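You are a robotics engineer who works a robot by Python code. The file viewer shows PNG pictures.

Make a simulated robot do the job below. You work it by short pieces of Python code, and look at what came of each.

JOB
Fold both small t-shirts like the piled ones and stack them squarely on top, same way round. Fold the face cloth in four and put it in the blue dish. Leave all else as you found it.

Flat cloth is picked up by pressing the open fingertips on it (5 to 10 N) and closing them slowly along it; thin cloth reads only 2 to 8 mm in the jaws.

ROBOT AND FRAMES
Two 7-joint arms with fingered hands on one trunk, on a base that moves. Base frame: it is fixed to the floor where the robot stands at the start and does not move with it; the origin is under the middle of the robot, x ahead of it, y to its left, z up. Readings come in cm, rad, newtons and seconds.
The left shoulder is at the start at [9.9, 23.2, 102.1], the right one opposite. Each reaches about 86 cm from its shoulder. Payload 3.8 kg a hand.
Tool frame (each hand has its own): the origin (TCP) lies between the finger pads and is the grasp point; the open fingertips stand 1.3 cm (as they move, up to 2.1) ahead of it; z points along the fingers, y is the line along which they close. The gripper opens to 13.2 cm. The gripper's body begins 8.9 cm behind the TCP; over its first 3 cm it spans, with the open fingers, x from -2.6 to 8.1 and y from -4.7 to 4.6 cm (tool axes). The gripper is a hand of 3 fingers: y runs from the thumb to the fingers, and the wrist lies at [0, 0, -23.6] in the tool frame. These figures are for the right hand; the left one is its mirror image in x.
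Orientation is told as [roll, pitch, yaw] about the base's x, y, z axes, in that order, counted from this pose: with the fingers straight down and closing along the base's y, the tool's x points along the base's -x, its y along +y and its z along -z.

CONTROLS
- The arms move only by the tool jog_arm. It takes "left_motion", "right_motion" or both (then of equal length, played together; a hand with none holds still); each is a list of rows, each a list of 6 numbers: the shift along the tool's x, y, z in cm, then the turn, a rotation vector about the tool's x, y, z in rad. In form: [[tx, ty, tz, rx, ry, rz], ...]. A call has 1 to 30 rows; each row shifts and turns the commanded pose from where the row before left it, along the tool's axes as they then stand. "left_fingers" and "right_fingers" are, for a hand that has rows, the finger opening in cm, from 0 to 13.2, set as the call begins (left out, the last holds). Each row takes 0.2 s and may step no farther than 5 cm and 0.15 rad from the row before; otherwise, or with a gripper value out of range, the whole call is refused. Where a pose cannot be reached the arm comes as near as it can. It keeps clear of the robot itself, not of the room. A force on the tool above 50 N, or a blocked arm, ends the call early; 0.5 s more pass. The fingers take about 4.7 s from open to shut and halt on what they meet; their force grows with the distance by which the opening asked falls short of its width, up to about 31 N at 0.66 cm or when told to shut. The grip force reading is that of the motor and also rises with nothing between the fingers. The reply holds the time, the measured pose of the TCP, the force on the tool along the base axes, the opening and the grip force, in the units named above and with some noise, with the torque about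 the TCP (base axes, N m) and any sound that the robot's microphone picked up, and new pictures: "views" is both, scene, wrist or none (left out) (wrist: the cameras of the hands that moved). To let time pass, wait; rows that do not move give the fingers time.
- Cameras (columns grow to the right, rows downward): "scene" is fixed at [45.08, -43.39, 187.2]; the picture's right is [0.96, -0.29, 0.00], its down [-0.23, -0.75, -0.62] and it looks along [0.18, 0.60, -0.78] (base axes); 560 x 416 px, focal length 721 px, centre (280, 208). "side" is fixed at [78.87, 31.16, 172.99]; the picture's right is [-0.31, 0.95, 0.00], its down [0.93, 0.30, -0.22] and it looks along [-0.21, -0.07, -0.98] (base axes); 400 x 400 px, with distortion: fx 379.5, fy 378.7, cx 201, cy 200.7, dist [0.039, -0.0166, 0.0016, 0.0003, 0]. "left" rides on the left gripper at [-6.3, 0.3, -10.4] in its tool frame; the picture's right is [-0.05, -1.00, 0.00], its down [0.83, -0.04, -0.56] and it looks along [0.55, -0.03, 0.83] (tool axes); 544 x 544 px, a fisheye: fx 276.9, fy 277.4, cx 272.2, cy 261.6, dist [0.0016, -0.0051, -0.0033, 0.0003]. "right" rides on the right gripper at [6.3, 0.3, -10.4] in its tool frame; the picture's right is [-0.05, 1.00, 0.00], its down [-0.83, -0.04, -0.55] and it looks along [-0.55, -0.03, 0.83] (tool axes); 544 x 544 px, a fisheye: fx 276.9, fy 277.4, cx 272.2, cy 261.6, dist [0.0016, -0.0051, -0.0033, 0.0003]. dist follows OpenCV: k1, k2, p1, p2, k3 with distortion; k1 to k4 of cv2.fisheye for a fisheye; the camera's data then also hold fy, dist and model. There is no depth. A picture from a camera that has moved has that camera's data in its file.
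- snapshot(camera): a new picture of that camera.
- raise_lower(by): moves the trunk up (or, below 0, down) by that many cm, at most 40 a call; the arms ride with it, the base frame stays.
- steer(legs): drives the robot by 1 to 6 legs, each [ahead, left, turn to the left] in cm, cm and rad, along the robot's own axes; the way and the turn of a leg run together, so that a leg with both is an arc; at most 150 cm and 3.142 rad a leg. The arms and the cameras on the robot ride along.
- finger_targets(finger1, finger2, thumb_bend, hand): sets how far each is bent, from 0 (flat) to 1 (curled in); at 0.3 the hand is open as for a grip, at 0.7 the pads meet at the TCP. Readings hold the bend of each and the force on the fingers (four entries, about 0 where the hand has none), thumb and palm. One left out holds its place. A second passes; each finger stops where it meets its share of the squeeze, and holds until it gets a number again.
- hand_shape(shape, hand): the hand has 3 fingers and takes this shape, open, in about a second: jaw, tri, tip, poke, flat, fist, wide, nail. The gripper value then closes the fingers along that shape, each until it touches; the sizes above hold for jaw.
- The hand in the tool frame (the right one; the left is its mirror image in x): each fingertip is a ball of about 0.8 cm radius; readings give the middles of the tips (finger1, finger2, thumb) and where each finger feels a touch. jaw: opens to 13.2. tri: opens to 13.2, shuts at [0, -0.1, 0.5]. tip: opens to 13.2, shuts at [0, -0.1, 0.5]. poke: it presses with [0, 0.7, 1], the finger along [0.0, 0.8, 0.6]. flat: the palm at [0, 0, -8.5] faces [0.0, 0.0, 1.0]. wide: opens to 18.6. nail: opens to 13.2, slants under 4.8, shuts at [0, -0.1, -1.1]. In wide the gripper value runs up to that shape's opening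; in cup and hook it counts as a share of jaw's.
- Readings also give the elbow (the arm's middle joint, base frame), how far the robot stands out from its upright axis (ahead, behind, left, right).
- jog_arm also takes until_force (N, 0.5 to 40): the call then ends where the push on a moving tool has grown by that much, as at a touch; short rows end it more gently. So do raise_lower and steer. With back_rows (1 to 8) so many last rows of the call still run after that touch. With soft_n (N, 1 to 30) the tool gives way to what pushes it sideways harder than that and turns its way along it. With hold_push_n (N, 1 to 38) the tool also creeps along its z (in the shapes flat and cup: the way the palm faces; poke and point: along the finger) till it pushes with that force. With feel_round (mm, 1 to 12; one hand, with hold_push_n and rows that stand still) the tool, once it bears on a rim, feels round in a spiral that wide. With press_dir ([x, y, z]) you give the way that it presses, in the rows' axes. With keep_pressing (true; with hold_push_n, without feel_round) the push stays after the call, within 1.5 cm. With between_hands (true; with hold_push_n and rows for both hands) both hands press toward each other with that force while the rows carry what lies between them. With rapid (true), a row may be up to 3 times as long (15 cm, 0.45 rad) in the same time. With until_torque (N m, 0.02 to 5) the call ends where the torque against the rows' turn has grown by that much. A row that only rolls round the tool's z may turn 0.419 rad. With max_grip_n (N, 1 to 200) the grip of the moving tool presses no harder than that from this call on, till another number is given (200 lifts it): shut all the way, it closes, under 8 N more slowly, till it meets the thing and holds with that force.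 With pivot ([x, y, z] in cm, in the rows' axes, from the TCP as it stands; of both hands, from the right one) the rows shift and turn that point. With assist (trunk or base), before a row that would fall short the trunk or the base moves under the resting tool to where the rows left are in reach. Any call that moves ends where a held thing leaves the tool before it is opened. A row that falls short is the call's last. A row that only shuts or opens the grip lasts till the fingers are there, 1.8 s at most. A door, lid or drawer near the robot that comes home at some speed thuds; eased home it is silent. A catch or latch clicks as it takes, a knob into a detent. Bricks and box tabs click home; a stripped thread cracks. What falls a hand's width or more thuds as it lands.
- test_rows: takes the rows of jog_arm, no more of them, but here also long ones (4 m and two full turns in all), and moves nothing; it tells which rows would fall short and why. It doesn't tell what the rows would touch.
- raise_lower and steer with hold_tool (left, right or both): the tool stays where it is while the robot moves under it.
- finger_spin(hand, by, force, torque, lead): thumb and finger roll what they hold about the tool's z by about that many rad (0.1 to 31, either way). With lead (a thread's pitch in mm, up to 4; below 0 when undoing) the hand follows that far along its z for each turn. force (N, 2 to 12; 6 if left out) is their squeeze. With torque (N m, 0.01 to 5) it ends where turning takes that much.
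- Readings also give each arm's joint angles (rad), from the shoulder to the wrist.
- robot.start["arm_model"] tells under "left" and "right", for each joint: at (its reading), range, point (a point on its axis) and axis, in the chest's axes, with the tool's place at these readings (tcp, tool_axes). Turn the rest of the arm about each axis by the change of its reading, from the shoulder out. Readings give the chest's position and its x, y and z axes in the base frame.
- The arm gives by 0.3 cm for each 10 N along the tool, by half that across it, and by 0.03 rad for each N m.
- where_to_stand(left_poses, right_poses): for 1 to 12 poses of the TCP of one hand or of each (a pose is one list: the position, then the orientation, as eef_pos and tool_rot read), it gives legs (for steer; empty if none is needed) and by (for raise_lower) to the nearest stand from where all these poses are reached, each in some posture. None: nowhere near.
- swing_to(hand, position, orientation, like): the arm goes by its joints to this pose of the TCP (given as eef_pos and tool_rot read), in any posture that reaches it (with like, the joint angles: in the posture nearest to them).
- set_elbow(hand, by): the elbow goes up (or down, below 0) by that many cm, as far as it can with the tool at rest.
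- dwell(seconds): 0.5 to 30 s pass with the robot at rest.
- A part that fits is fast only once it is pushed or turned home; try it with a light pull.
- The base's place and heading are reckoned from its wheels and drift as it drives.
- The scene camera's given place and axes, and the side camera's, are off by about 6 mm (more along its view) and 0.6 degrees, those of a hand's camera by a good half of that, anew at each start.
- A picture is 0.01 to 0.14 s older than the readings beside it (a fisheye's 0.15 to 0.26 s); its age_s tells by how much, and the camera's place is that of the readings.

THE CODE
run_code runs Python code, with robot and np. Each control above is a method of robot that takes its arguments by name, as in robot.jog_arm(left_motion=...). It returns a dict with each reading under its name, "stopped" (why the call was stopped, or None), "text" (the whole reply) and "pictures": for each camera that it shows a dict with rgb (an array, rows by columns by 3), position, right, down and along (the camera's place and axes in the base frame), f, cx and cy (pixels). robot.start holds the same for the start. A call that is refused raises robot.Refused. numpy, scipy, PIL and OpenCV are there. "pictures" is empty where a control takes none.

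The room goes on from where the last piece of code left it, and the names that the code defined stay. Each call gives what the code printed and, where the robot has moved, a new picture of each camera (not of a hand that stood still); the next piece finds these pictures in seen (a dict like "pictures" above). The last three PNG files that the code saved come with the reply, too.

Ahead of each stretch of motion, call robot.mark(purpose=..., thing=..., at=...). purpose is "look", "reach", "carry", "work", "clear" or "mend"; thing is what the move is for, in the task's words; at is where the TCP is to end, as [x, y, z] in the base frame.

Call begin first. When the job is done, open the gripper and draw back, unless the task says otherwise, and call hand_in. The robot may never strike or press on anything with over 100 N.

Request:
begin()

```text
The code runs in /workdir/runs/start0.
t: 0.0
left_eef_pos: [28.48, 40.37, 101.71]
left_tool_rot: [0.009, 0.002, -0.005]
left_wrist_force: [0.0, 0.0, 0.0]
left_torque: [0.0, 0.0, 0.0]
left_gripper_width: 13.18
left_grasp_force: 0.1
left_shape: jaw
left_bend: [0.3, 0.3, 0.3]
left_finger forces: [0.0, 0.0, 0.1, 0.1, 0.0, 0.0]
left_fingertips: [[-1.13, 7.37, 0.6], [1.21, 7.41, 0.42], [0.01, -7.51, 0.38]]
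left_joint angles: [2.669, 0.14, 1.309, 2.168, -2.3, -1.761, -0.351]
left_elbow: [36.21, 12.4, 117.59]
right_eef_pos: [36.82, 2.59, 102.17]
right_tool_rot: [0.005, 0.0, -0.005]
right_wrist_force: [0.0, 0.0, 0.0]
right_torque: [0.0, 0.0, 0.0]
right_gripper_width: 13.18
right_grasp_force: 0.1
right_shape: jaw
right_bend: [0.3, 0.3, 0.3]
right_finger forces: [0.0, 0.0, 0.1, 0.1, 0.0, 0.0]
right_fingertips: [[1.17, 7.3, 0.51], [-1.25, 7.37, 0.54], [-0.01, -7.48, 0.39]]
right_joint angles: [2.628, 0.764, -1.225, 1.761, 2.161, -1.735, 0.101]
right_elbow: [37.2, -26.7, 119.2]
trunk travel left (down, up): [-30.4, 17.7]
robot x, y, heading: [0.01, -0.18, 0.001]
stands out: [45.0, 29.0, 48.0, 32.0]
chest position: [5.46, -0.0, 100.59]
chest axes: [[0.8457, 0.0, -0.5337], [0.0, 1.0, 0.0], [0.5337, 0.0, 0.8457]]
at 0 s; pictures: scene, right, left, side
```

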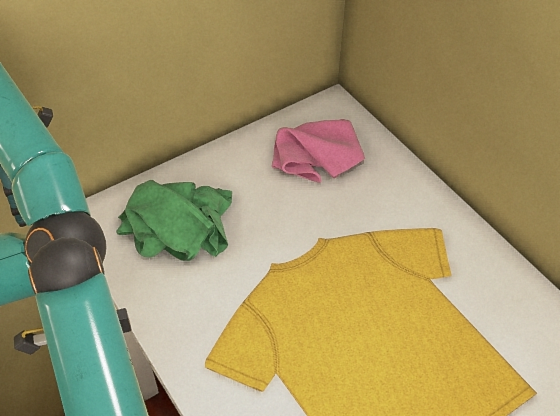

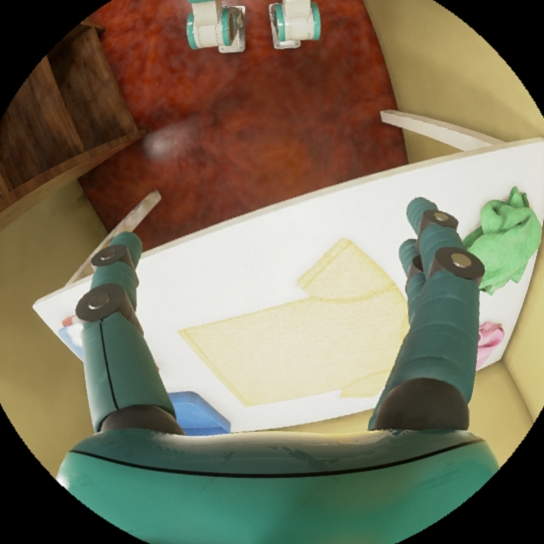

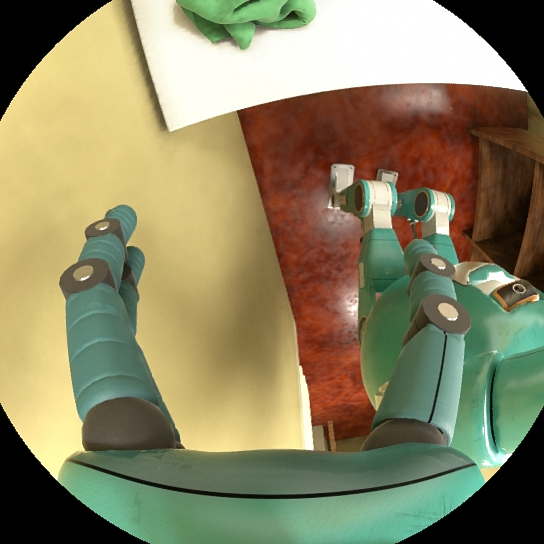

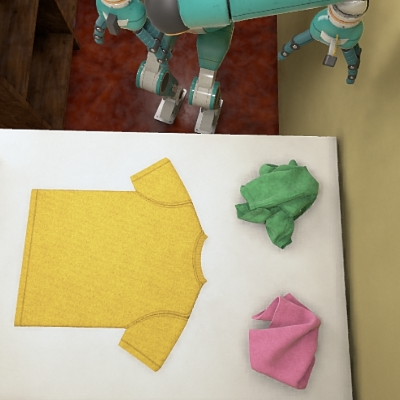

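```python
import numpy as np, cv2
from PIL import Image
s=robot.start
print(s.keys())
for k,v in s['pictures'].items():
    print(k,{a:(b if a!='rgb' else b.shape) for a,b in v.items()})
print(s['arm_model'])
def up(p,name,f=2,box=None):
    im=Image.fromarray(p['rgb'])
    if box: im=im.crop(box)
    im=im.resize((int(im.width*f),int(im.height*f)),Image.LANCZOS); im.save(name)
up(s['pictures']['scene'],'scene.png',2); up(s['pictures']['side'],'side.png',2.5); up(s['pictures']['right'],'right.png',2)
```

```text
dict_keys(['stopped', 'text', 't', 'left_eef_pos', 'left_tool_rot', 'left_wrist_force', 'left_torque', 'left_gripper_width', 'left_grasp_force', 'left_shape', 'left_bend', 'left_finger forces', 'left_fingertips', 'left_joint angles', 'left_elbow', 'right_eef_pos', 'right_tool_rot', 'right_wrist_force', 'right_torque', 'right_gripper_width', 'right_grasp_force', 'right_shape', 'right_bend', 'right_finger forces', 'right_fingertips', 'right_joint angles', 'right_elbow', 'trunk travel left (down, up)', 'robot x, y, heading', 'stands out', 'chest position', 'chest axes', 'pictures', 'arm_model'])
scene {'position': array([ 45.08, -43.39, 187.2 ]), 'right': array([ 0.9556, -0.2946,  0.    ]), 'down': array([-0.2305, -0.7476, -0.6228]), 'along': array([ 0.1835,  0.5952, -0.7824]), 'f': 720.9, 'cx': 280.0, 'cy': 208.0, 'age_s': 0.028, 'rgb': (416, 560, 3)}
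right {'position': array([ 30.54,   2.98, 112.59]), 'right': array([0.0574, 0.9984, 0.0045]), 'down': array([ 0.8313, -0.0503,  0.5534]), 'along': array([ 0.5527, -0.028 , -0.8329]), 'f': 276.9, 'cx': 272.2, 'cy': 261.6, 'fy': 277.4, 'dist': array([ 0.0016, -0.0051, -0.0033,  0.0003]), 'model': 'fisheye', 'age_s': 0.214, 'rgb': (544, 544, 3)}
left {'position': array([ 34.83,  40.47, 112.11]), 'right': array([ 0.0462, -0.9989, -0.0084]), 'down': array([-0.8291, -0.043 ,  0.5573]), 'along': array([-0.5571, -0.0188, -0.8302]), 'f': 276.9, 'cx': 272.2, 'cy': 261.6, 'fy': 277.4, 'dist': array([ 0.0016, -0.0051, -0.0033,  0.0003]), 'model': 'fisheye', 'age_s': 0.216, 'rgb': (544, 544, 3)}
side {'position': array([ 78.87,  31.16, 172.99]), 'right': array([-0.3119,  0.9501,  0.    ]), 'down': array([ 0.927 ,  0.3043, -0.2193]), 'along': array([-0.2083, -0.0684, -0.9757]), 'f': 379.5, 'cx': 201.0, 'cy': 200.7, 'fy': 378.7, 'dist': array([ 0.039 , -0.0166,  0.0016,  0.0003,  0.    ]), 'model': 'radial', 'age_s': 0.021, 'rgb': (400, 400, 3)}
{'left': {'at': [2.66843, 0.1405, 1.30847, 2.1677, -2.29999, -1.76051, -0.35081], 'range': [[-1.15192, 2.96706], [-0.40143, 2.56563], [-2.56563, 2.56563], [0.03491, 2.51327], [-2.86234, 2.86234], [-2.00713, 2.00713], [-3.00197, 3.00197]], 'point': [[2.0, 17.39, 0.0], [2.93, 23.15, 3.68], [7.28, 19.17, 11.35], [16.96, 12.36, 30.79], [14.12, 21.52, 33.5], [6.31, 40.19, 33.27], [9.23, 40.24, 28.61]], 'axis': [[0.0, -0.9553, -0.2955], [-0.8901, -0.1347, 0.4354], [-0.45, 0.4115, -0.7926], [-0.8784, -0.3639, 0.3098], [0.386, -0.9224, 0.0112], [0.7953, 0.3389, 0.5026], [-0.5318, -0.0079, 0.8468]], 'slides': [False, False, False, False, False, False, False], 'tcp': [18.88, 40.38, 13.26], 'tool_axes': [[-0.8469, 0.0051, -0.5318], [0.0001, 1.0, 0.0094],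 [0.5318, 0.0079, -0.8468]]}, 'right': {'at': [2.62847, 0.76445, -1.22557, 1.76034, 2.16107, -1.73433, 0.10071], 'range': [[-1.15192, 2.96706], [-0.40143, 2.56563], [-2.56563, 2.56563], [0.03491, 2.51327], [-2.86234, 2.86234], [-2.00713, 2.00713], [-3.00197, 3.00197]], 'point': [[2.0, -17.39, 0.0], [3.0, -23.16, 3.65], [7.25, -25.08, 12.12], [16.89, -26.69, 32.68], [16.51, -17.39, 36.24], [13.09, 2.47, 38.08], [16.02, 2.5, 33.43]], 'axis': [[0.0, -0.9553, 0.2955], [0.8712, -0.1451, -0.4689], [0.4389, -0.1977, 0.8765], [-0.8942, -0.1916, 0.4045], [-0.169, 0.9814, 0.0911], [0.842, 0.0957, 0.5309], [0.533, 0.0044, -0.8461]], 'slides': [False, False, False, False, False, False, False], 'tcp': [25.68, 2.58, 18.08], 'tool_axes': [[-0.8461, 0.0049, -0.533], [0.0018, 1.0, 0.0063], [0.533, 0.0044, -0.8461]]}}
at 0 s; pictures: scene.png, side.png, right.png
```

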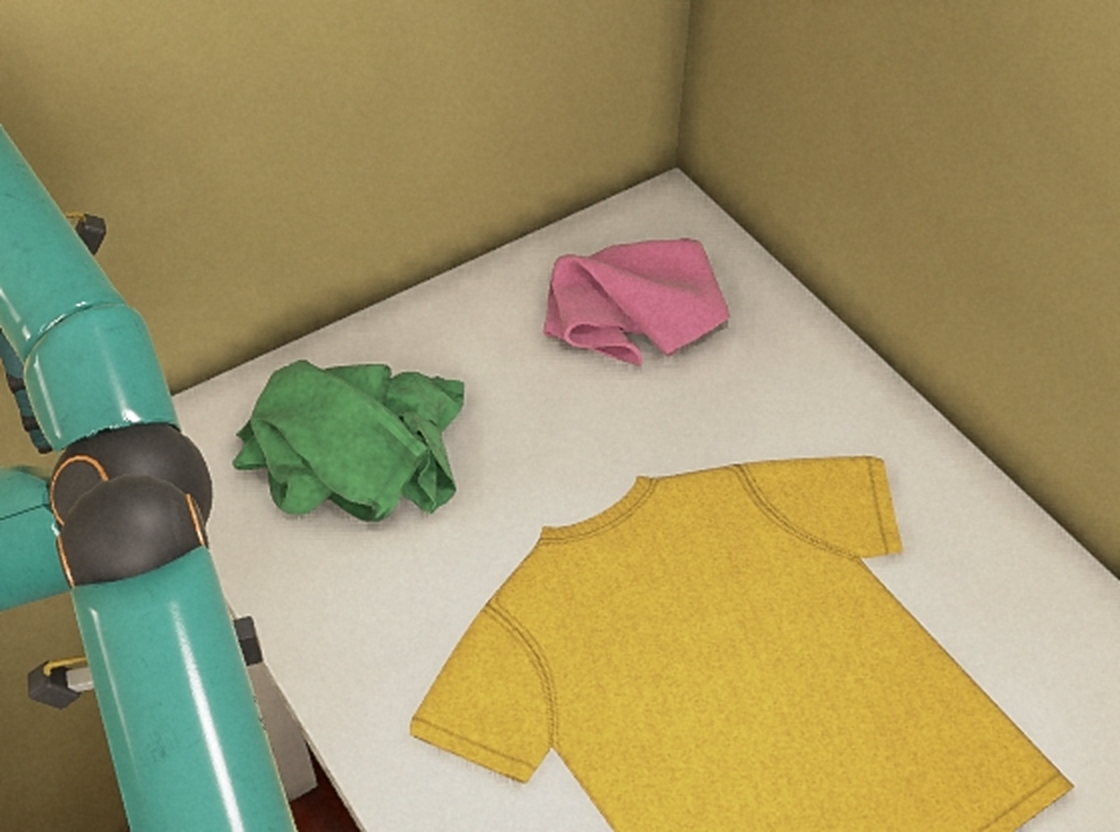

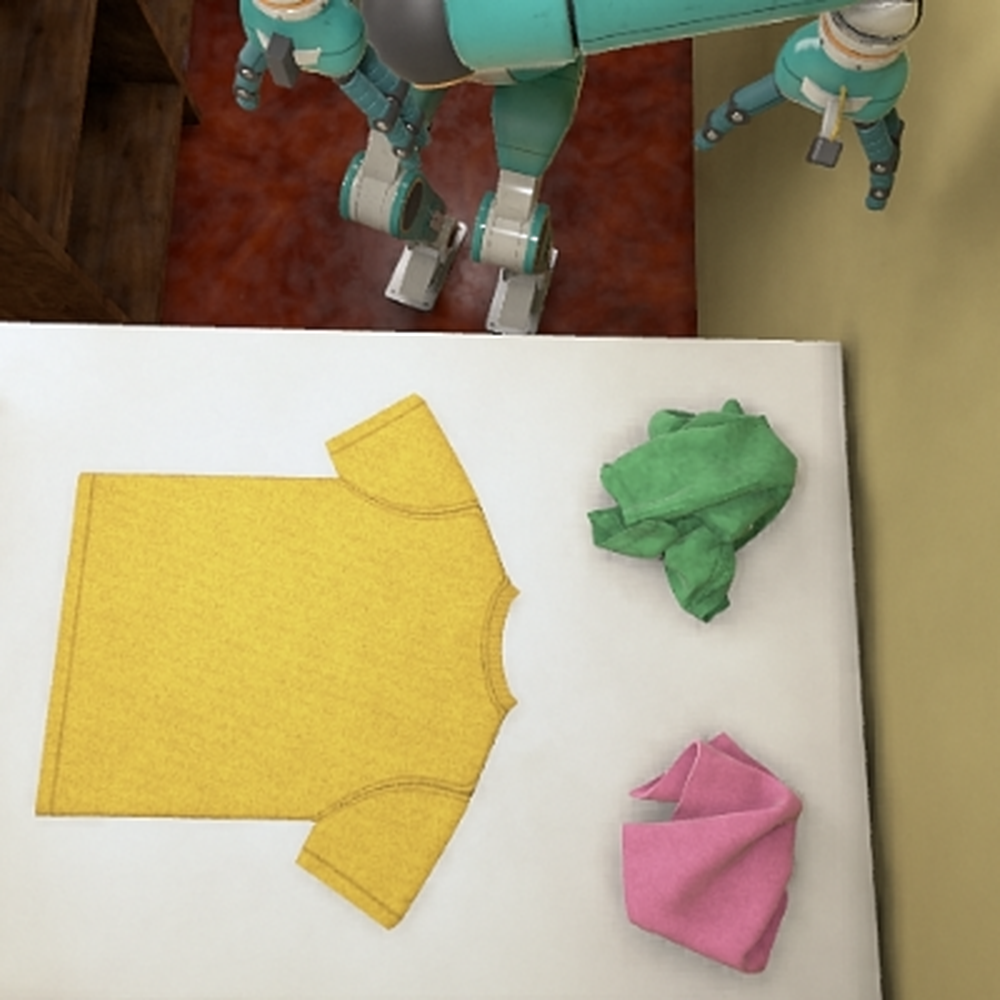

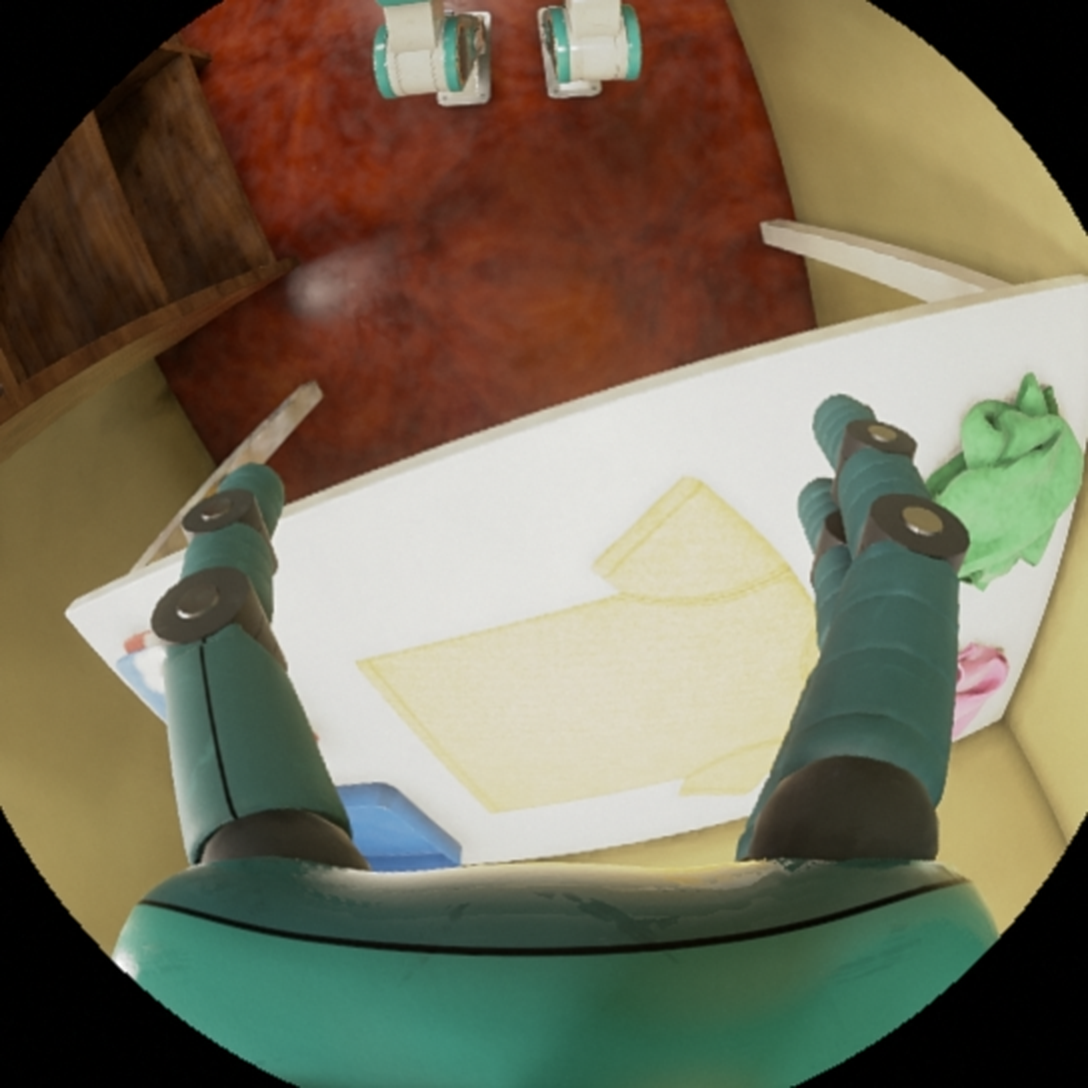

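```python
def ray(c,uv):
    uv=np.atleast_2d(np.array(uv,float))
    K=np.array([[c['f'],0,c['cx']],[0,c.get('fy',c['f']),c['cy']],[0,0,1]])
    m=c.get('model')
    if m=='fisheye':
        x=(uv[:,0]-K[0,2])/K[0,0]; y=(uv[:,1]-K[1,2])/K[1,1]
        td=np.hypot(x,y); th=td.copy(); k=c['dist']
        for _ in range(20):
            th=td/(1+k[0]*th**2+k[1]*th**4+k[2]*th**6+k[3]*th**8)
        s_=np.sin(th)/np.maximum(td,1e-9)
        d=np.stack([x*s_,y*s_,np.cos(th)],1)
    else:
        n=cv2.undistortPoints(uv.reshape(-1,1,2),K,np.array(c['dist']) if m else None).reshape(-1,2)
        d=np.c_[n,np.ones(len(n))]
    R=np.stack([c['right'],c['down'],c['along']])
    d=d@R
    return d/np.linalg.norm(d,axis=1,keepdims=True)
def proj(c,P):
    P=np.atleast_2d(np.array(P,float))
    R=np.stack([c['right'],c['down'],c['along']])
    q=(P-c['position'])@R.T
    m=c.get('model')
    if m=='fisheye':
        r=np.hypot(q[:,0],q[:,1]); th=np.arctan2(r,q[:,2]); k=c['dist']
        td=th*(1+k[0]*th**2+k[1]*th**4+k[2]*th**6+k[3]*th**8)
        x=q[:,0]/np.maximum(r,1e-9)*td; y=q[:,1]/np.maximum(r,1e-9)*td
    else:
        x=q[:,0]/q[:,2]; y=q[:,1]/q[:,2]
        if m:
            k1,k2,p1,p2,k3=c['dist']; r2=x*x+y*y; g=1+k1*r2+k2*r2**2+k3*r2**3
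            x,y=x*g+2*p1*x*y+p2*(r2+2*x*x), y*g+p1*(r2+2*y*y)+2*p2*x*y
    return np.stack([x*c['f']+c['cx'],y*c.get('fy',c['f'])+c['cy']],1)
def onz(c,uv,z):
    d=ray(c,uv); t=(z-c['position'][2])/d[:,2]
    return c['position']+d*t[:,None]
def tri(obs):
    A=np.zeros((3,3));b=np.zeros(3)
    for c,uv in obs:
        d=ray(c,uv)[0]; M=np.eye(3)-np.outer(d,d); A+=M; b+=M@c['position']
    P=np.linalg.solve(A,b)
    return P,[np.round(proj(c,P)[0]-np.array(uv),1) for c,uv in obs]
P0=s['pictures']; sc,sd,rt=P0['scene'],P0['side'],P0['right']
np.set_printoptions(precision=2,suppress=True)
pts={'slvN_top':((411,722),(417,394),(693,477)),
'slvN_bot':((527,782),(326,443),(594,569)),
'slvF_top':((882,457),(391,929),None),
'slvF_bot':((902,553),(296,863),(680,795)),
'hemF':((1074,787),(36,814),(493,812)),
'hemN':(None,(79,473),(357,662)),
'neckN':((542,527),(519,593),None),
'neckF':((642,476),(517,703),None),
'corner':(None,(841,342),None)}
for k,(a,b,c) in pts.items():
    o=[]
    if a:o.append((sc,np.array(a)/2-.25))
    if b:o.append((sd,np.array(b)/2.5-.3))
    if c:o.append((rt,np.array(c)/2-.25))
    if len(o)>1: print(k,*tri(o))
    if a and b and c: print('   ',*tri(o[:2]))
```

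```text
slvN_top [49.85 12.46 78.11] [array([ 3. , -1.3]), array([ 1.4, -1.3]), array([-2.2, -0.9])]
    [49.75 12.33 77.71] [array([2.7, 0.6]), array([ 1.2, -1.3])]
slvN_bot [57.8   5.04 77.69] [array([ 3.7, -3.4]), array([ 1. , -1.3]), array([-2.8, -2.3])]
    [57.59  4.85 76.76] [array([2.9, 0.4]), array([ 1.2, -1.3])]
slvF_top [100.17  27.4   75.62] [array([ 3.5, -0.3]), array([ 1.9, -2.4])]
slvF_bot [96.97 16.71 77.43] [array([ 4.5, -5.2]), array([ 1. , -3.4]), array([-1.5, -1.9])]
    [97.38 16.78 75.53] [array([ 4.4, -0.3]), array([ 2.3, -2.8])]
hemF [100.52  -8.25  77.  ] [array([ 5.2, -3.5]), array([ 2.2, -2.9]), array([-0.9, -1.1])]
    [100.68  -8.43  76.16] [array([ 5.2, -0.6]), array([ 2.8, -2.8])]
hemN [ 69.16 -17.87  77.4 ] [array([1. , 0.5]), array([-1.3,  0.4])]
neckN [66.18 29.08 75.73] [array([2.9, 0.5]), array([ 1.4, -1.5])]
neckF [76.93 32.22 75.43] [array([1.8, 0.2]), array([ 0.9, -1. ])]
at 0 s; pictures: none, as the robot has not moved
```

```python
ZT=76.5
e=onz(sd,np.array([(0,322),(841,342),(884,999)])/2.5-.3,ZT);print(e)
d=e[1]-e[0];print(np.arctan2(-d[0],d[1]))
e2=onz(rt,np.array([(66,612),(1060,287),(400,478)])/2-.25,ZT);print(e2)
d=e2[1]-e2[0];print(np.arctan2(-d[0],d[1]))
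print(onz(sc,np.array([(677,168),(175,396),(1119,575),(360,830)])/2-.25,ZT))
TH=0.33
def T2B(p):
    p=np.array(p,float);c,s_=np.cos(TH),np.sin(TH);q=p.copy()
    q[...,0]=c*p[...,0]-s_*p[...,1];q[...,1]=s_*p[...,0]+c*p[...,1];return q
def B2T(p):
    p=np.array(p,float);c,s_=np.cos(TH),np.sin(TH);q=p.copy()
    q[...,0]=c*p[...,0]+s_*p[...,1];q[...,1]=-s_*p[...,0]+c*p[...,1];return q
def rect(c,name=None,ur=(35,125),vr=(-105,55),z=None,sc_=7,grid=10,marks=(),gain=None):
    z=ZT if z is None else z
    us=np.arange(ur[1],ur[0],-1/sc_); vs=np.arange(vr[1],vr[0],-1/sc_)
    V,U=np.meshgrid(vs,us)
    P=T2B(np.stack([U,V,np.full_like(U,z)],-1).reshape(-1,3))
    uv=proj(c,P).astype(np.float32).reshape(U.shape+(2,))
    im=cv2.remap(c['rgb'],uv[...,0],uv[...,1],cv2.INTER_CUBIC)
    if gain: im=(255*(im/255.)**gain).astype(np.uint8)
    im=np.ascontiguousarray(im)
    if grid:
        ov=im.copy()
        for u in np.arange(np.ceil(ur[0]/grid)*grid,ur[1],grid):
            y=int(round((ur[1]-u)*sc_)); cv2.line(ov,(0,y),(im.shape[1],y),(0,0,255),1)
        for v in np.arange(np.ceil(vr[0]/grid)*grid,vr[1],grid):
            x=int(round((vr[1]-v)*sc_)); cv2.line(ov,(x,0),(x,im.shape[0]),(0,0,255),1)
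        im=cv2.addWeighted(ov,.25,im,.75,0)
        for u in np.arange(np.ceil(ur[0]/grid)*grid,ur[1],grid):
            y=int(round((ur[1]-u)*sc_)); cv2.putText(im,'%g'%u,(2,y-2),0,.4,(255,0,0),1)
        for v in np.arange(np.ceil(vr[0]/grid)*grid,vr[1],grid):
            x=int(round((vr[1]-v)*sc_)); cv2.putText(im,'%g'%v,(x+2,12),0,.4,(255,0,0),1)
    for m in marks:
        cv2.drawMarker(im,(int(round((vr[1]-m[1])*sc_)),int(round((ur[1]-m[0])*sc_))),(255,0,0),cv2.MARKER_CROSS,10,1)
    if name: Image.fromarray(im).save(name)
    return im
rect(sd,'a.png');rect(sc,'b.png');rect(rt,'c.png',gain=2);
```

```text
[[ 56.16 -33.42  76.5 ]
 [ 30.01  53.43  76.5 ]
 [ 91.86  72.28  76.5 ]]
0.2923872914575052
[[ 64.13 -59.08  76.5 ]
 [ 32.36  48.33  76.5 ]
 [ 49.68  -8.97  76.5 ]]
0.28758173938469883
[[ 94.35  71.44  76.5 ]
 [ 35.24  54.58  76.5 ]
 [113.82   8.51  76.5 ]
 [ 43.3    5.19  76.5 ]]
at 0 s; pictures: a.png, b.png, c.png
```

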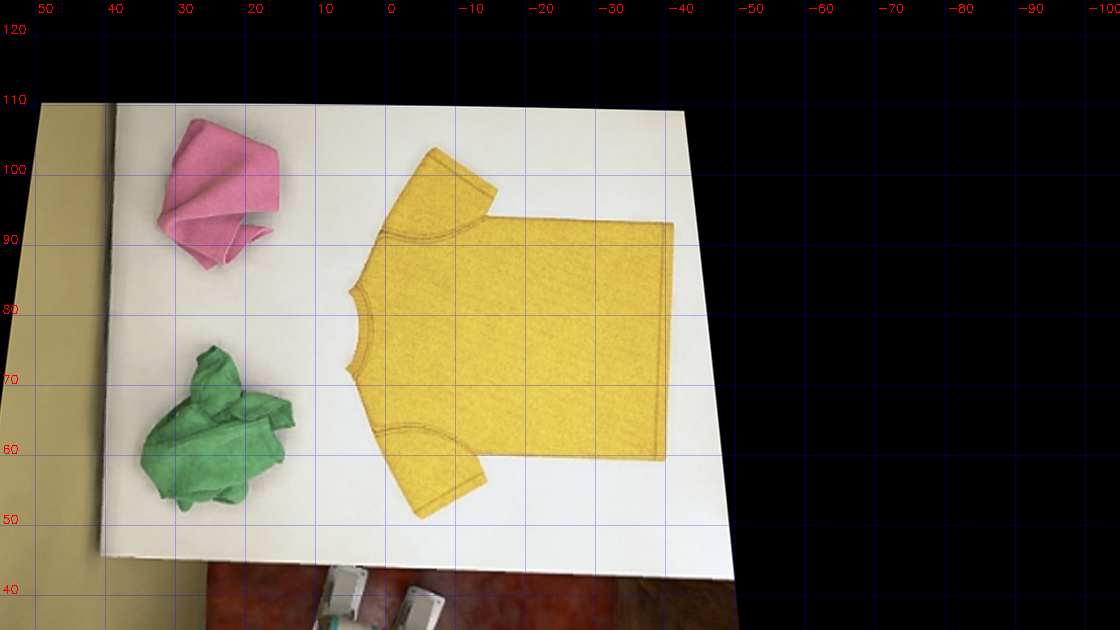

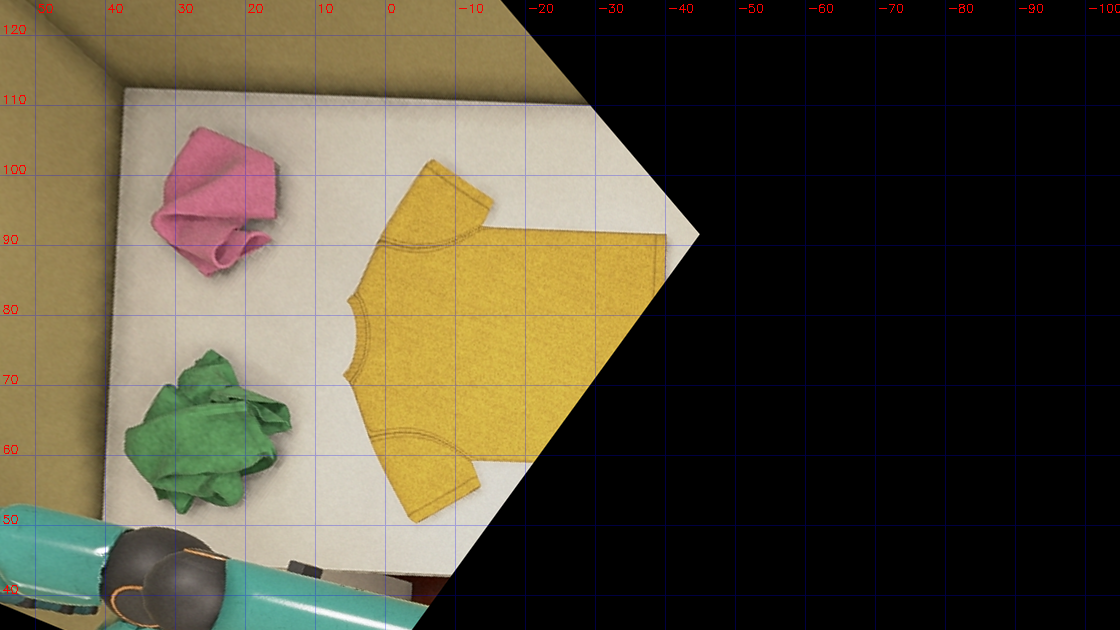

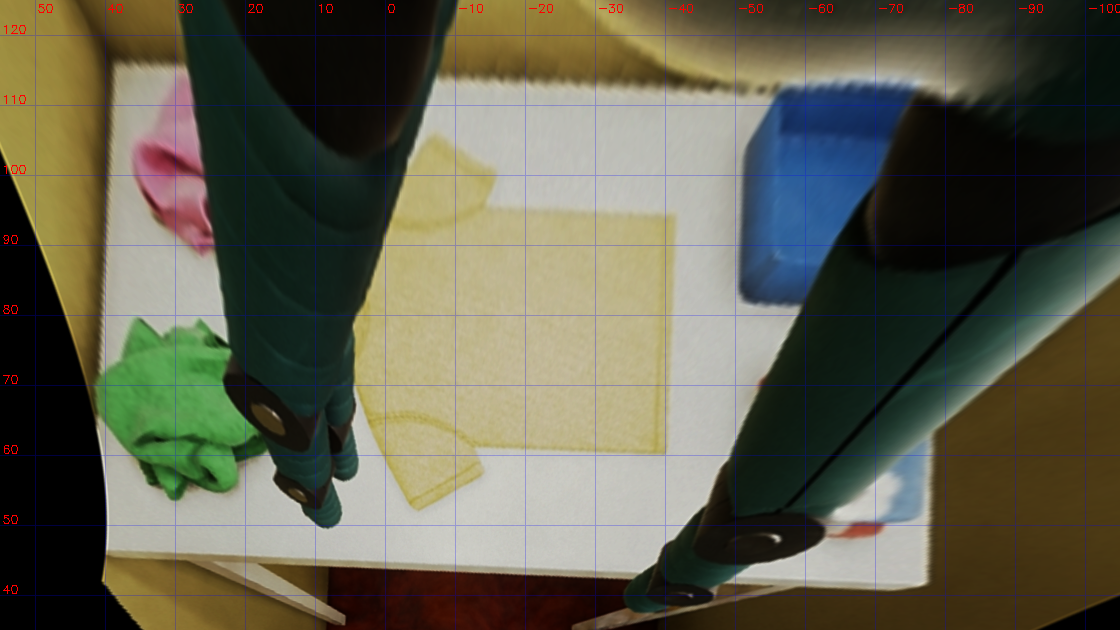

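```python
TH=0.292
print('shelf floor pts',B2T(onz(rt,np.array([(290,262),(205,55),(157,358),(215,460),(318,388),(768,232),(818,325),(730,5)])/2,0)))
print('shelf side',B2T(onz(sd,np.array([(197,120),(163,300),(695,40),(698,335),(185,10)])/2.5,0)))
print('feet',(onz(sd,np.array([(390,300),(432,308),(490,330),(535,333)])/2.5,0)))
print('knees',tri([(sd,np.array((380,195))/2.5),(rt,np.array((420,55))/2)]),tri([(sd,np.array((512,238))/2.5),(rt,np.array((595,45))/2)]))
def pose(u,v,z,yaw=0,pitch=0,roll=0):
    p=T2B([u,v,z]);return [float(p[0]),float(p[1]),float(p[2]),roll,pitch,yaw+TH]
for u in (80,90,95,100):
    r=robot.where_to_stand(left_poses=[pose(u,-2,77.5,np.pi/2),pose(60,-2,77.5,np.pi/2)],right_poses=[pose(u,-38,77.5,-np.pi/2),pose(60,-38,77.5,-np.pi/2)])
    print(u,r)
up(P0['left'],'left.png',2)
```

```text
shelf floor pts [[  20.63  -58.62    0.  ]
 [ -35.05  -57.69   -0.  ]
 [  22.47 -103.33    0.  ]
 [  53.23 -103.6     0.  ]
 [  48.86  -66.32    0.  ]
 [  49.37   36.19    0.  ]
 [  72.19   43.46    0.  ]
 [  -0.24   44.      0.  ]]
shelf side [[-32.76 -58.12   0.  ]
 [  6.82 -61.12   0.  ]
 [-54.08  43.68   0.  ]
 [ 11.43  43.25   0.  ]
 [-58.4  -62.91   0.  ]]
feet [[ 10.22 -14.59   0.  ]
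 [  9.23  -6.22   0.  ]
 [ 10.06   6.     0.  ]
 [  7.92  14.52   0.  ]]
knees (array([  9.34, -11.28,  38.9 ]), [array([ 1.1, -0.2]), array([-1.5,  1. ])]) (array([10.22, 10.43, 39.69]), [array([ 0.7, -0.5]), array([-0.8,  0.9])])
80 {'stopped': None, 'text': 'legs: [[30.0, 7.5, 0.0], [0.0, 0.0, 0.262]]\nby: 0.0', 'legs': [[30.0, 7.5, 0.0], [0.0, 0.0, 0.262]], 'by': 0.0, 'pictures': {}}
90 {'stopped': None, 'text': 'legs: [[30.0, 7.5, 0.0], [0.0, 0.0, 0.262]]\nby: 0.0', 'legs': [[30.0, 7.5, 0.0], [0.0, 0.0, 0.262]], 'by': 0.0, 'pictures': {}}
95 {'stopped': None, 'text': 'legs: [[30.0, 7.5, 0.0], [0.0, 0.0, 0.262]]\nby: 0.0', 'legs': [[30.0, 7.5, 0.0], [0.0, 0.0, 0.262]], 'by': 0.0, 'pictures': {}}
100 {'stopped': None, 'text': 'legs: None\nby: None', 'legs': None, 'by': None, 'pictures': {}}
at 0 s; pictures: scene, side, left.png
```

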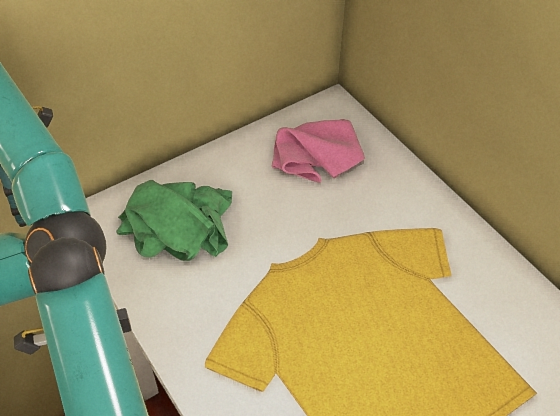

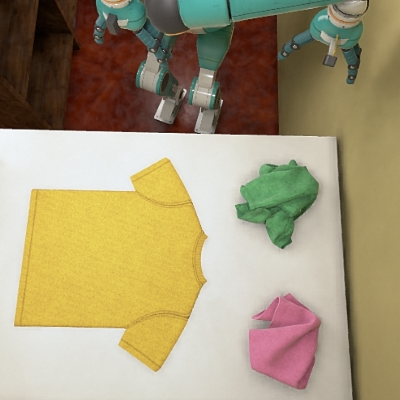

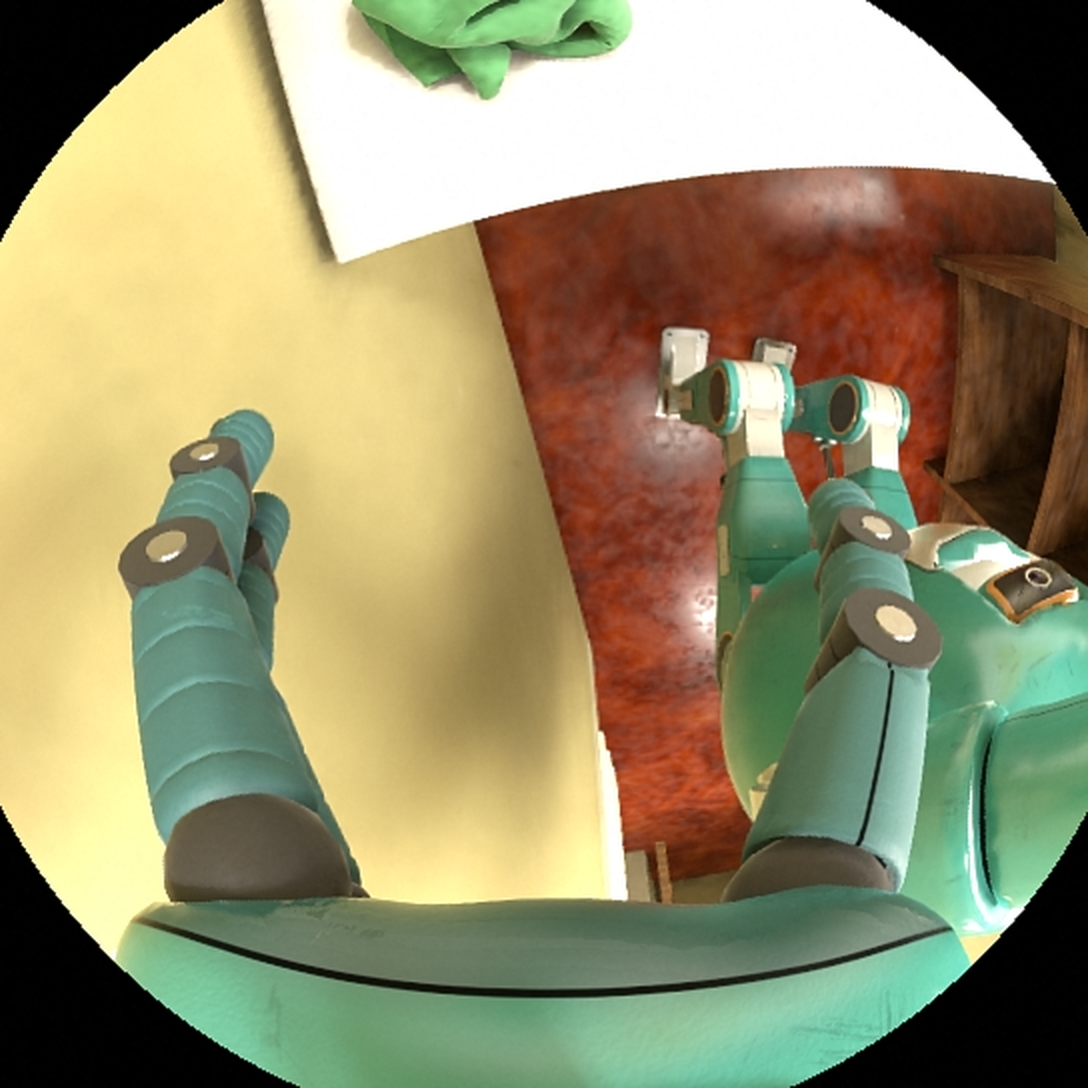

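```python
from scipy.spatial.transform import Rotation as Rot, Slerp
from scipy.optimize import least_squares
R0=np.diag([-1.,1,-1])
def Rb(rpy): return Rot.from_euler('xyz',rpy).as_matrix()@R0
def rpy(R): return Rot.from_matrix(R@R0).as_euler('xyz')
AM=s['arm_model']
def fk(h,q):
    m=AM[h];R=np.eye(3);t=np.zeros(3);pts=[]
    for i in range(7):
        a=np.array(m['axis'][i]);a/=np.linalg.norm(a);p=np.array(m['point'][i])
        pts.append(R@p+t)
        Ri=Rot.from_rotvec(a*(q[i]-m['at'][i])).as_matrix()
        t=R@(p-Ri@p)+t;R=R@Ri
    return R@np.array(m['tcp'])+t,R@np.array(m['tool_axes']).T,pts
CH_p=np.array(s['chest position']);CH_R=np.array(s['chest axes']).T
for h in('left','right'):
    p,R,pts=fk(h,s[h+'_joint angles']);print(CH_p+CH_R@p,rpy(CH_R@R));print(np.array([CH_p+CH_R@x for x in pts]))
def ik(h,p,R,q0=None,chp=None,chR=None):
    chp=CH_p if chp is None else chp;chR=CH_R if chR is None else chR
    pc=chR.T@(np.array(p)-chp);Rc=chR.T@R
    rg=np.array(AM[h]['range']);q0=np.array(AM[h]['at'] if q0 is None else q0)
    def f(q):
        a,b,_=fk(h,q);return np.r_[a-pc,30*Rot.from_matrix(b@Rc.T).as_rotvec(),0.02*(q-q0)]
    r=least_squares(f,np.clip(q0,rg[:,0]+.03,rg[:,1]-.03),bounds=(rg[:,0]+.02,rg[:,1]-.02),max_nfev=40)
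    return r.x,np.linalg.norm(r.fun[:6])
for y in (-40,-30,-18,-5,8):
    print(y,[(x,round(ik('right',[x,y,77.5],Rb([0,0,-np.pi/2]))[1],1)) for x in (20,24,28,32,36,62,66,70,74)])
print(B2T(onz(sd,np.array([(417,394),(326,443),(338,477),(79,473),(36,814),(317,820),(296,863),(391,929),(473,795),(517,703),(519,593),(480,503)])/2.5-.3,ZT)))
```

```text
[ 28.52  40.35 101.72] [ 0.01  0.   -0.01]
[[  7.15  17.39  99.52]
 [  9.9   23.15 102.14]
 [ 17.67  19.16 106.31]
 [ 36.22  12.34 117.59]
 [ 35.27  21.51 121.39]
 [ 28.55  40.18 125.35]
 [ 28.54  40.23 119.86]]
[ 36.8    2.57 102.16] [ 0.  0. -0.]
[[  7.15 -17.39  99.52]
 [  9.95 -23.16 102.07]
 [ 18.06 -25.08 106.97]
 [ 37.19 -26.68 119.2 ]
 [ 38.76 -17.38 122.41]
 [ 36.83   2.48 125.79]
 [ 36.83   2.51 120.29]]
-40 [(20, np.float64(5.0)), (24, np.float64(2.8)), (28, np.float64(0.4)), (32, np.float64(0.0)), (36, np.float64(0.0)), (62, np.float64(0.0)), (66, np.float64(0.0)), (70, np.float64(0.0)), (74, np.float64(2.9))]
-30 [(20, np.float64(9.6)), (24, np.float64(6.6)), (28, np.float64(2.2)), (32, np.float64(0.0)), (36, np.float64(0.0)), (62, np.float64(0.0)), (66, np.float64(0.0)), (70, np.float64(0.0)), (74, np.float64(1.5))]
-18 [(20, np.float64(10.9)), (24, np.float64(7.9)), (28, np.float64(4.9)), (32, np.float64(1.8)), (36, np.float64(0.0)), (62, np.float64(0.0)), (66, np.float64(0.0)), (70, np.float64(0.0)), (74, np.float64(1.4))]
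-5 [(20, np.float64(3.6)), (24, np.float64(1.8)), (28, np.float64(0.0)), (32, np.float64(0.0)), (36, np.float64(0.0)), (62, np.float64(0.0)), (66, np.float64(0.0)), (70, np.float64(0.2)), (74, np.float64(3.2))]
8 [(20, np.float64(0.0)), (24, np.float64(0.0)), (28, np.float64(0.0)), (32, np.float64(0.0)), (36, np.float64(0.0)), (62, np.float64(0.0)), (66, np.float64(1.3)), (70, np.float64(4.1)), (74, np.float64(6.9))]
[[ 51.14  -2.93  76.5 ]
 [ 56.84 -12.29  76.5 ]
 [ 60.51 -10.79  76.5 ]
 [ 60.75 -37.72  76.5 ]
 [ 94.61 -37.48  76.5 ]
 [ 94.67 -10.57  76.5 ]
 [ 98.58 -12.28  76.5 ]
 [104.18  -2.92  76.5 ]
 [ 92.04   4.39  76.5 ]
 [ 83.22   8.47  76.5 ]
 [ 72.26   8.43  76.5 ]
 [ 62.94   4.17  76.5 ]]
at 0 s; pictures: none, as the robot has not moved
```

```python
ST=dict(s)
def upd(r):
    global ST
    for k,v in r.items():
        if k not in('pictures',): ST[k]=v
    return r
def baseT():
    x,y,h=ST['robot x, y, heading'];p=B2T([x,y,0]);return np.array([p[0],p[1],h-TH])
def leg_to(u,v,hd=0):
    x,y,h=ST['robot x, y, heading'];g=T2B([u,v,0]);th=hd+TH-h
    D=np.array([[np.cos(h),np.sin(h)],[-np.sin(h),np.cos(h)]])@(g[:2]-[x,y])
    if abs(th)>1e-3:
        V=np.array([[np.sin(th),-(1-np.cos(th))],[1-np.cos(th),np.sin(th)]])/th
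        D=np.linalg.solve(V,D)
    return [float(D[0]),float(D[1]),float(th)]
def show(r=None):
    r=ST if r is None else r
    print('t',r['t'],'stopped',r.get('stopped'),'base',baseT(),'chest',B2T(r['chest position']))
    for h in('left','right'):
        o=np.array(r[h+'_tool_rot'])-[0,0,TH]
        print(' ',h,B2T(r[h+'_eef_pos']),o,'F',B2T(r[h+'_wrist_force']),'w',r[h+'_gripper_width'],'g',r[h+'_grasp_force'],'q',np.array(r[h+'_joint angles']),'elb',B2T(r[h+'_elbow']))
robot.mark(purpose='reach',thing='yellow t-shirt',at=[float(x) for x in T2B([62,-14,102])])
r=upd(robot.steer(legs=[leg_to(25,-17)]));print(r['text']);show()
```

```text
t: 2.4
left_eef_pos: [44.54, 37.97, 101.71]
left_tool_rot: [0.008, 0.002, 0.284]
left_wrist_force: [0.0, -0.6, 0.0]
left_torque: [0.1, 0.0, 0.01]
left_gripper_width: 13.18
left_grasp_force: 0.0
left_shape: jaw
left_bend: [0.3, 0.3, 0.3]
left_finger forces: [0.0, 0.0, 0.1, 0.0, 0.0, 0.1]
left_fingertips: [[-1.13, 7.37, 0.6], [1.21, 7.41, 0.42], [0.01, -7.51, 0.38]]
left_joint angles: [2.669, 0.14, 1.309, 2.168, -2.3, -1.761, -0.351]
left_elbow: [59.9, 13.3, 117.61]
right_eef_pos: [63.29, 4.13, 102.15]
right_tool_rot: [0.003, 0.002, 0.284]
right_wrist_force: [0.2, -0.3, -0.6]
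right_torque: [0.06, 0.04, 0.0]
right_gripper_width: 13.18
right_grasp_force: 0.1
right_shape: jaw
right_bend: [0.3, 0.3, 0.3]
right_finger forces: [0.0, 0.1, 0.0, 0.0, 0.0, 0.1]
right_fingertips: [[1.17, 7.3, 0.51], [-1.25, 7.37, 0.54], [-0.01, -7.48, 0.39]]
right_joint angles: [2.628, 0.764, -1.225, 1.761, 2.161, -1.735, 0.101]
right_elbow: [72.01, -23.81, 119.21]
trunk travel left (down, up): [-30.4, 17.7]
robot x, y, heading: [28.62, -8.64, 0.287]
stands out: [45.0, 29.0, 48.0, 32.0]
chest position: [33.97, -7.31, 100.58]
chest axes: [[0.8103, 0.2416, -0.534], [-0.2857, 0.9583, 0.0001], [0.5117, 0.1525, 0.8455]]
t 2.4 stopped None base [ 24.92 -16.51  -0.01] chest [ 30.43 -16.78 100.58]
  left [ 53.58  23.54 101.71] [ 0.01  0.   -0.01] F [-0.17 -0.57  0.  ] w 13.18 g 0.0 q [ 2.67  0.14  1.31  2.17 -2.3  -1.76 -0.35] elb [ 61.19  -4.51 117.61]
  right [ 61.8  -14.26 102.15] [ 0.    0.   -0.01] F [ 0.11 -0.34 -0.6 ] w 13.18 g 0.1 q [ 2.63  0.76 -1.23  1.76  2.16 -1.74  0.1 ] elb [ 62.11 -43.53 119.21]
at 2 s; pictures: scene, right, left, side
```

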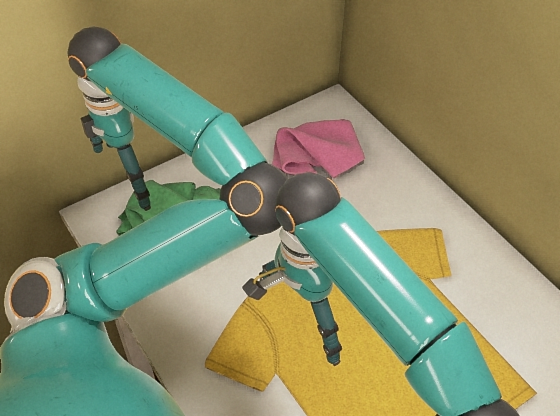

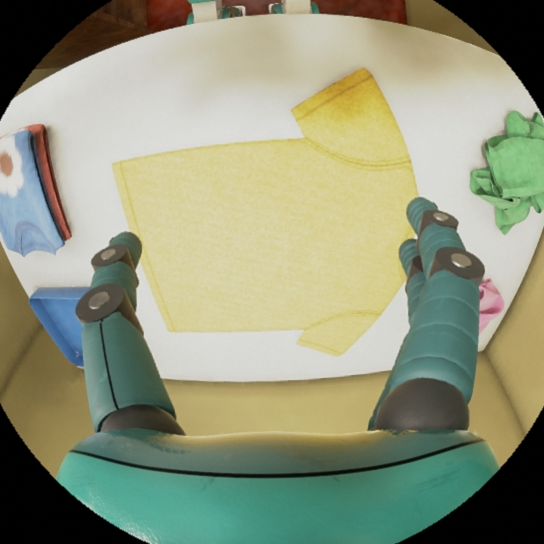

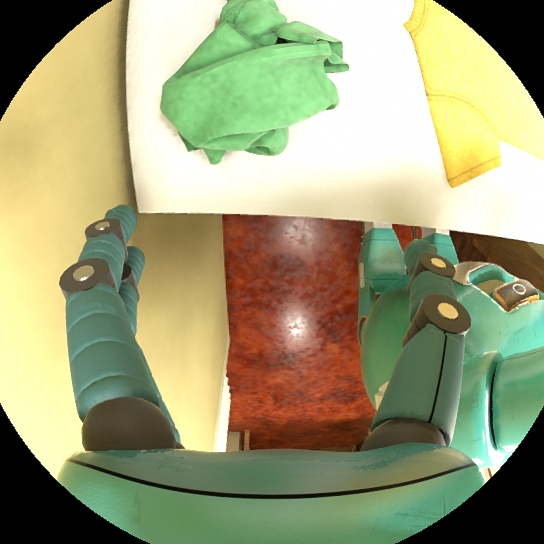

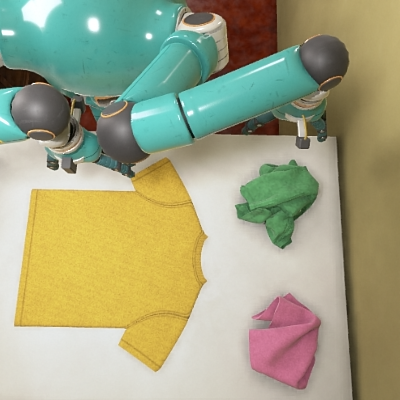

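```python
P1={k:robot.snapshot(camera=k)['pictures'][k] for k in('right','left','side','scene')}
rect(P1['right'],'a.png',ur=(40,115),vr=(-85,45),sc_=8,gain=1.6)
up(P1['right'],'b.png',5,(0,100,130,290))
rect(P1['right'],'c.png',ur=(42,85),vr=(-82,-42),sc_=18,z=79.5,grid=5);
```

```text
at 2 s; pictures: a.png, b.png, c.png
```

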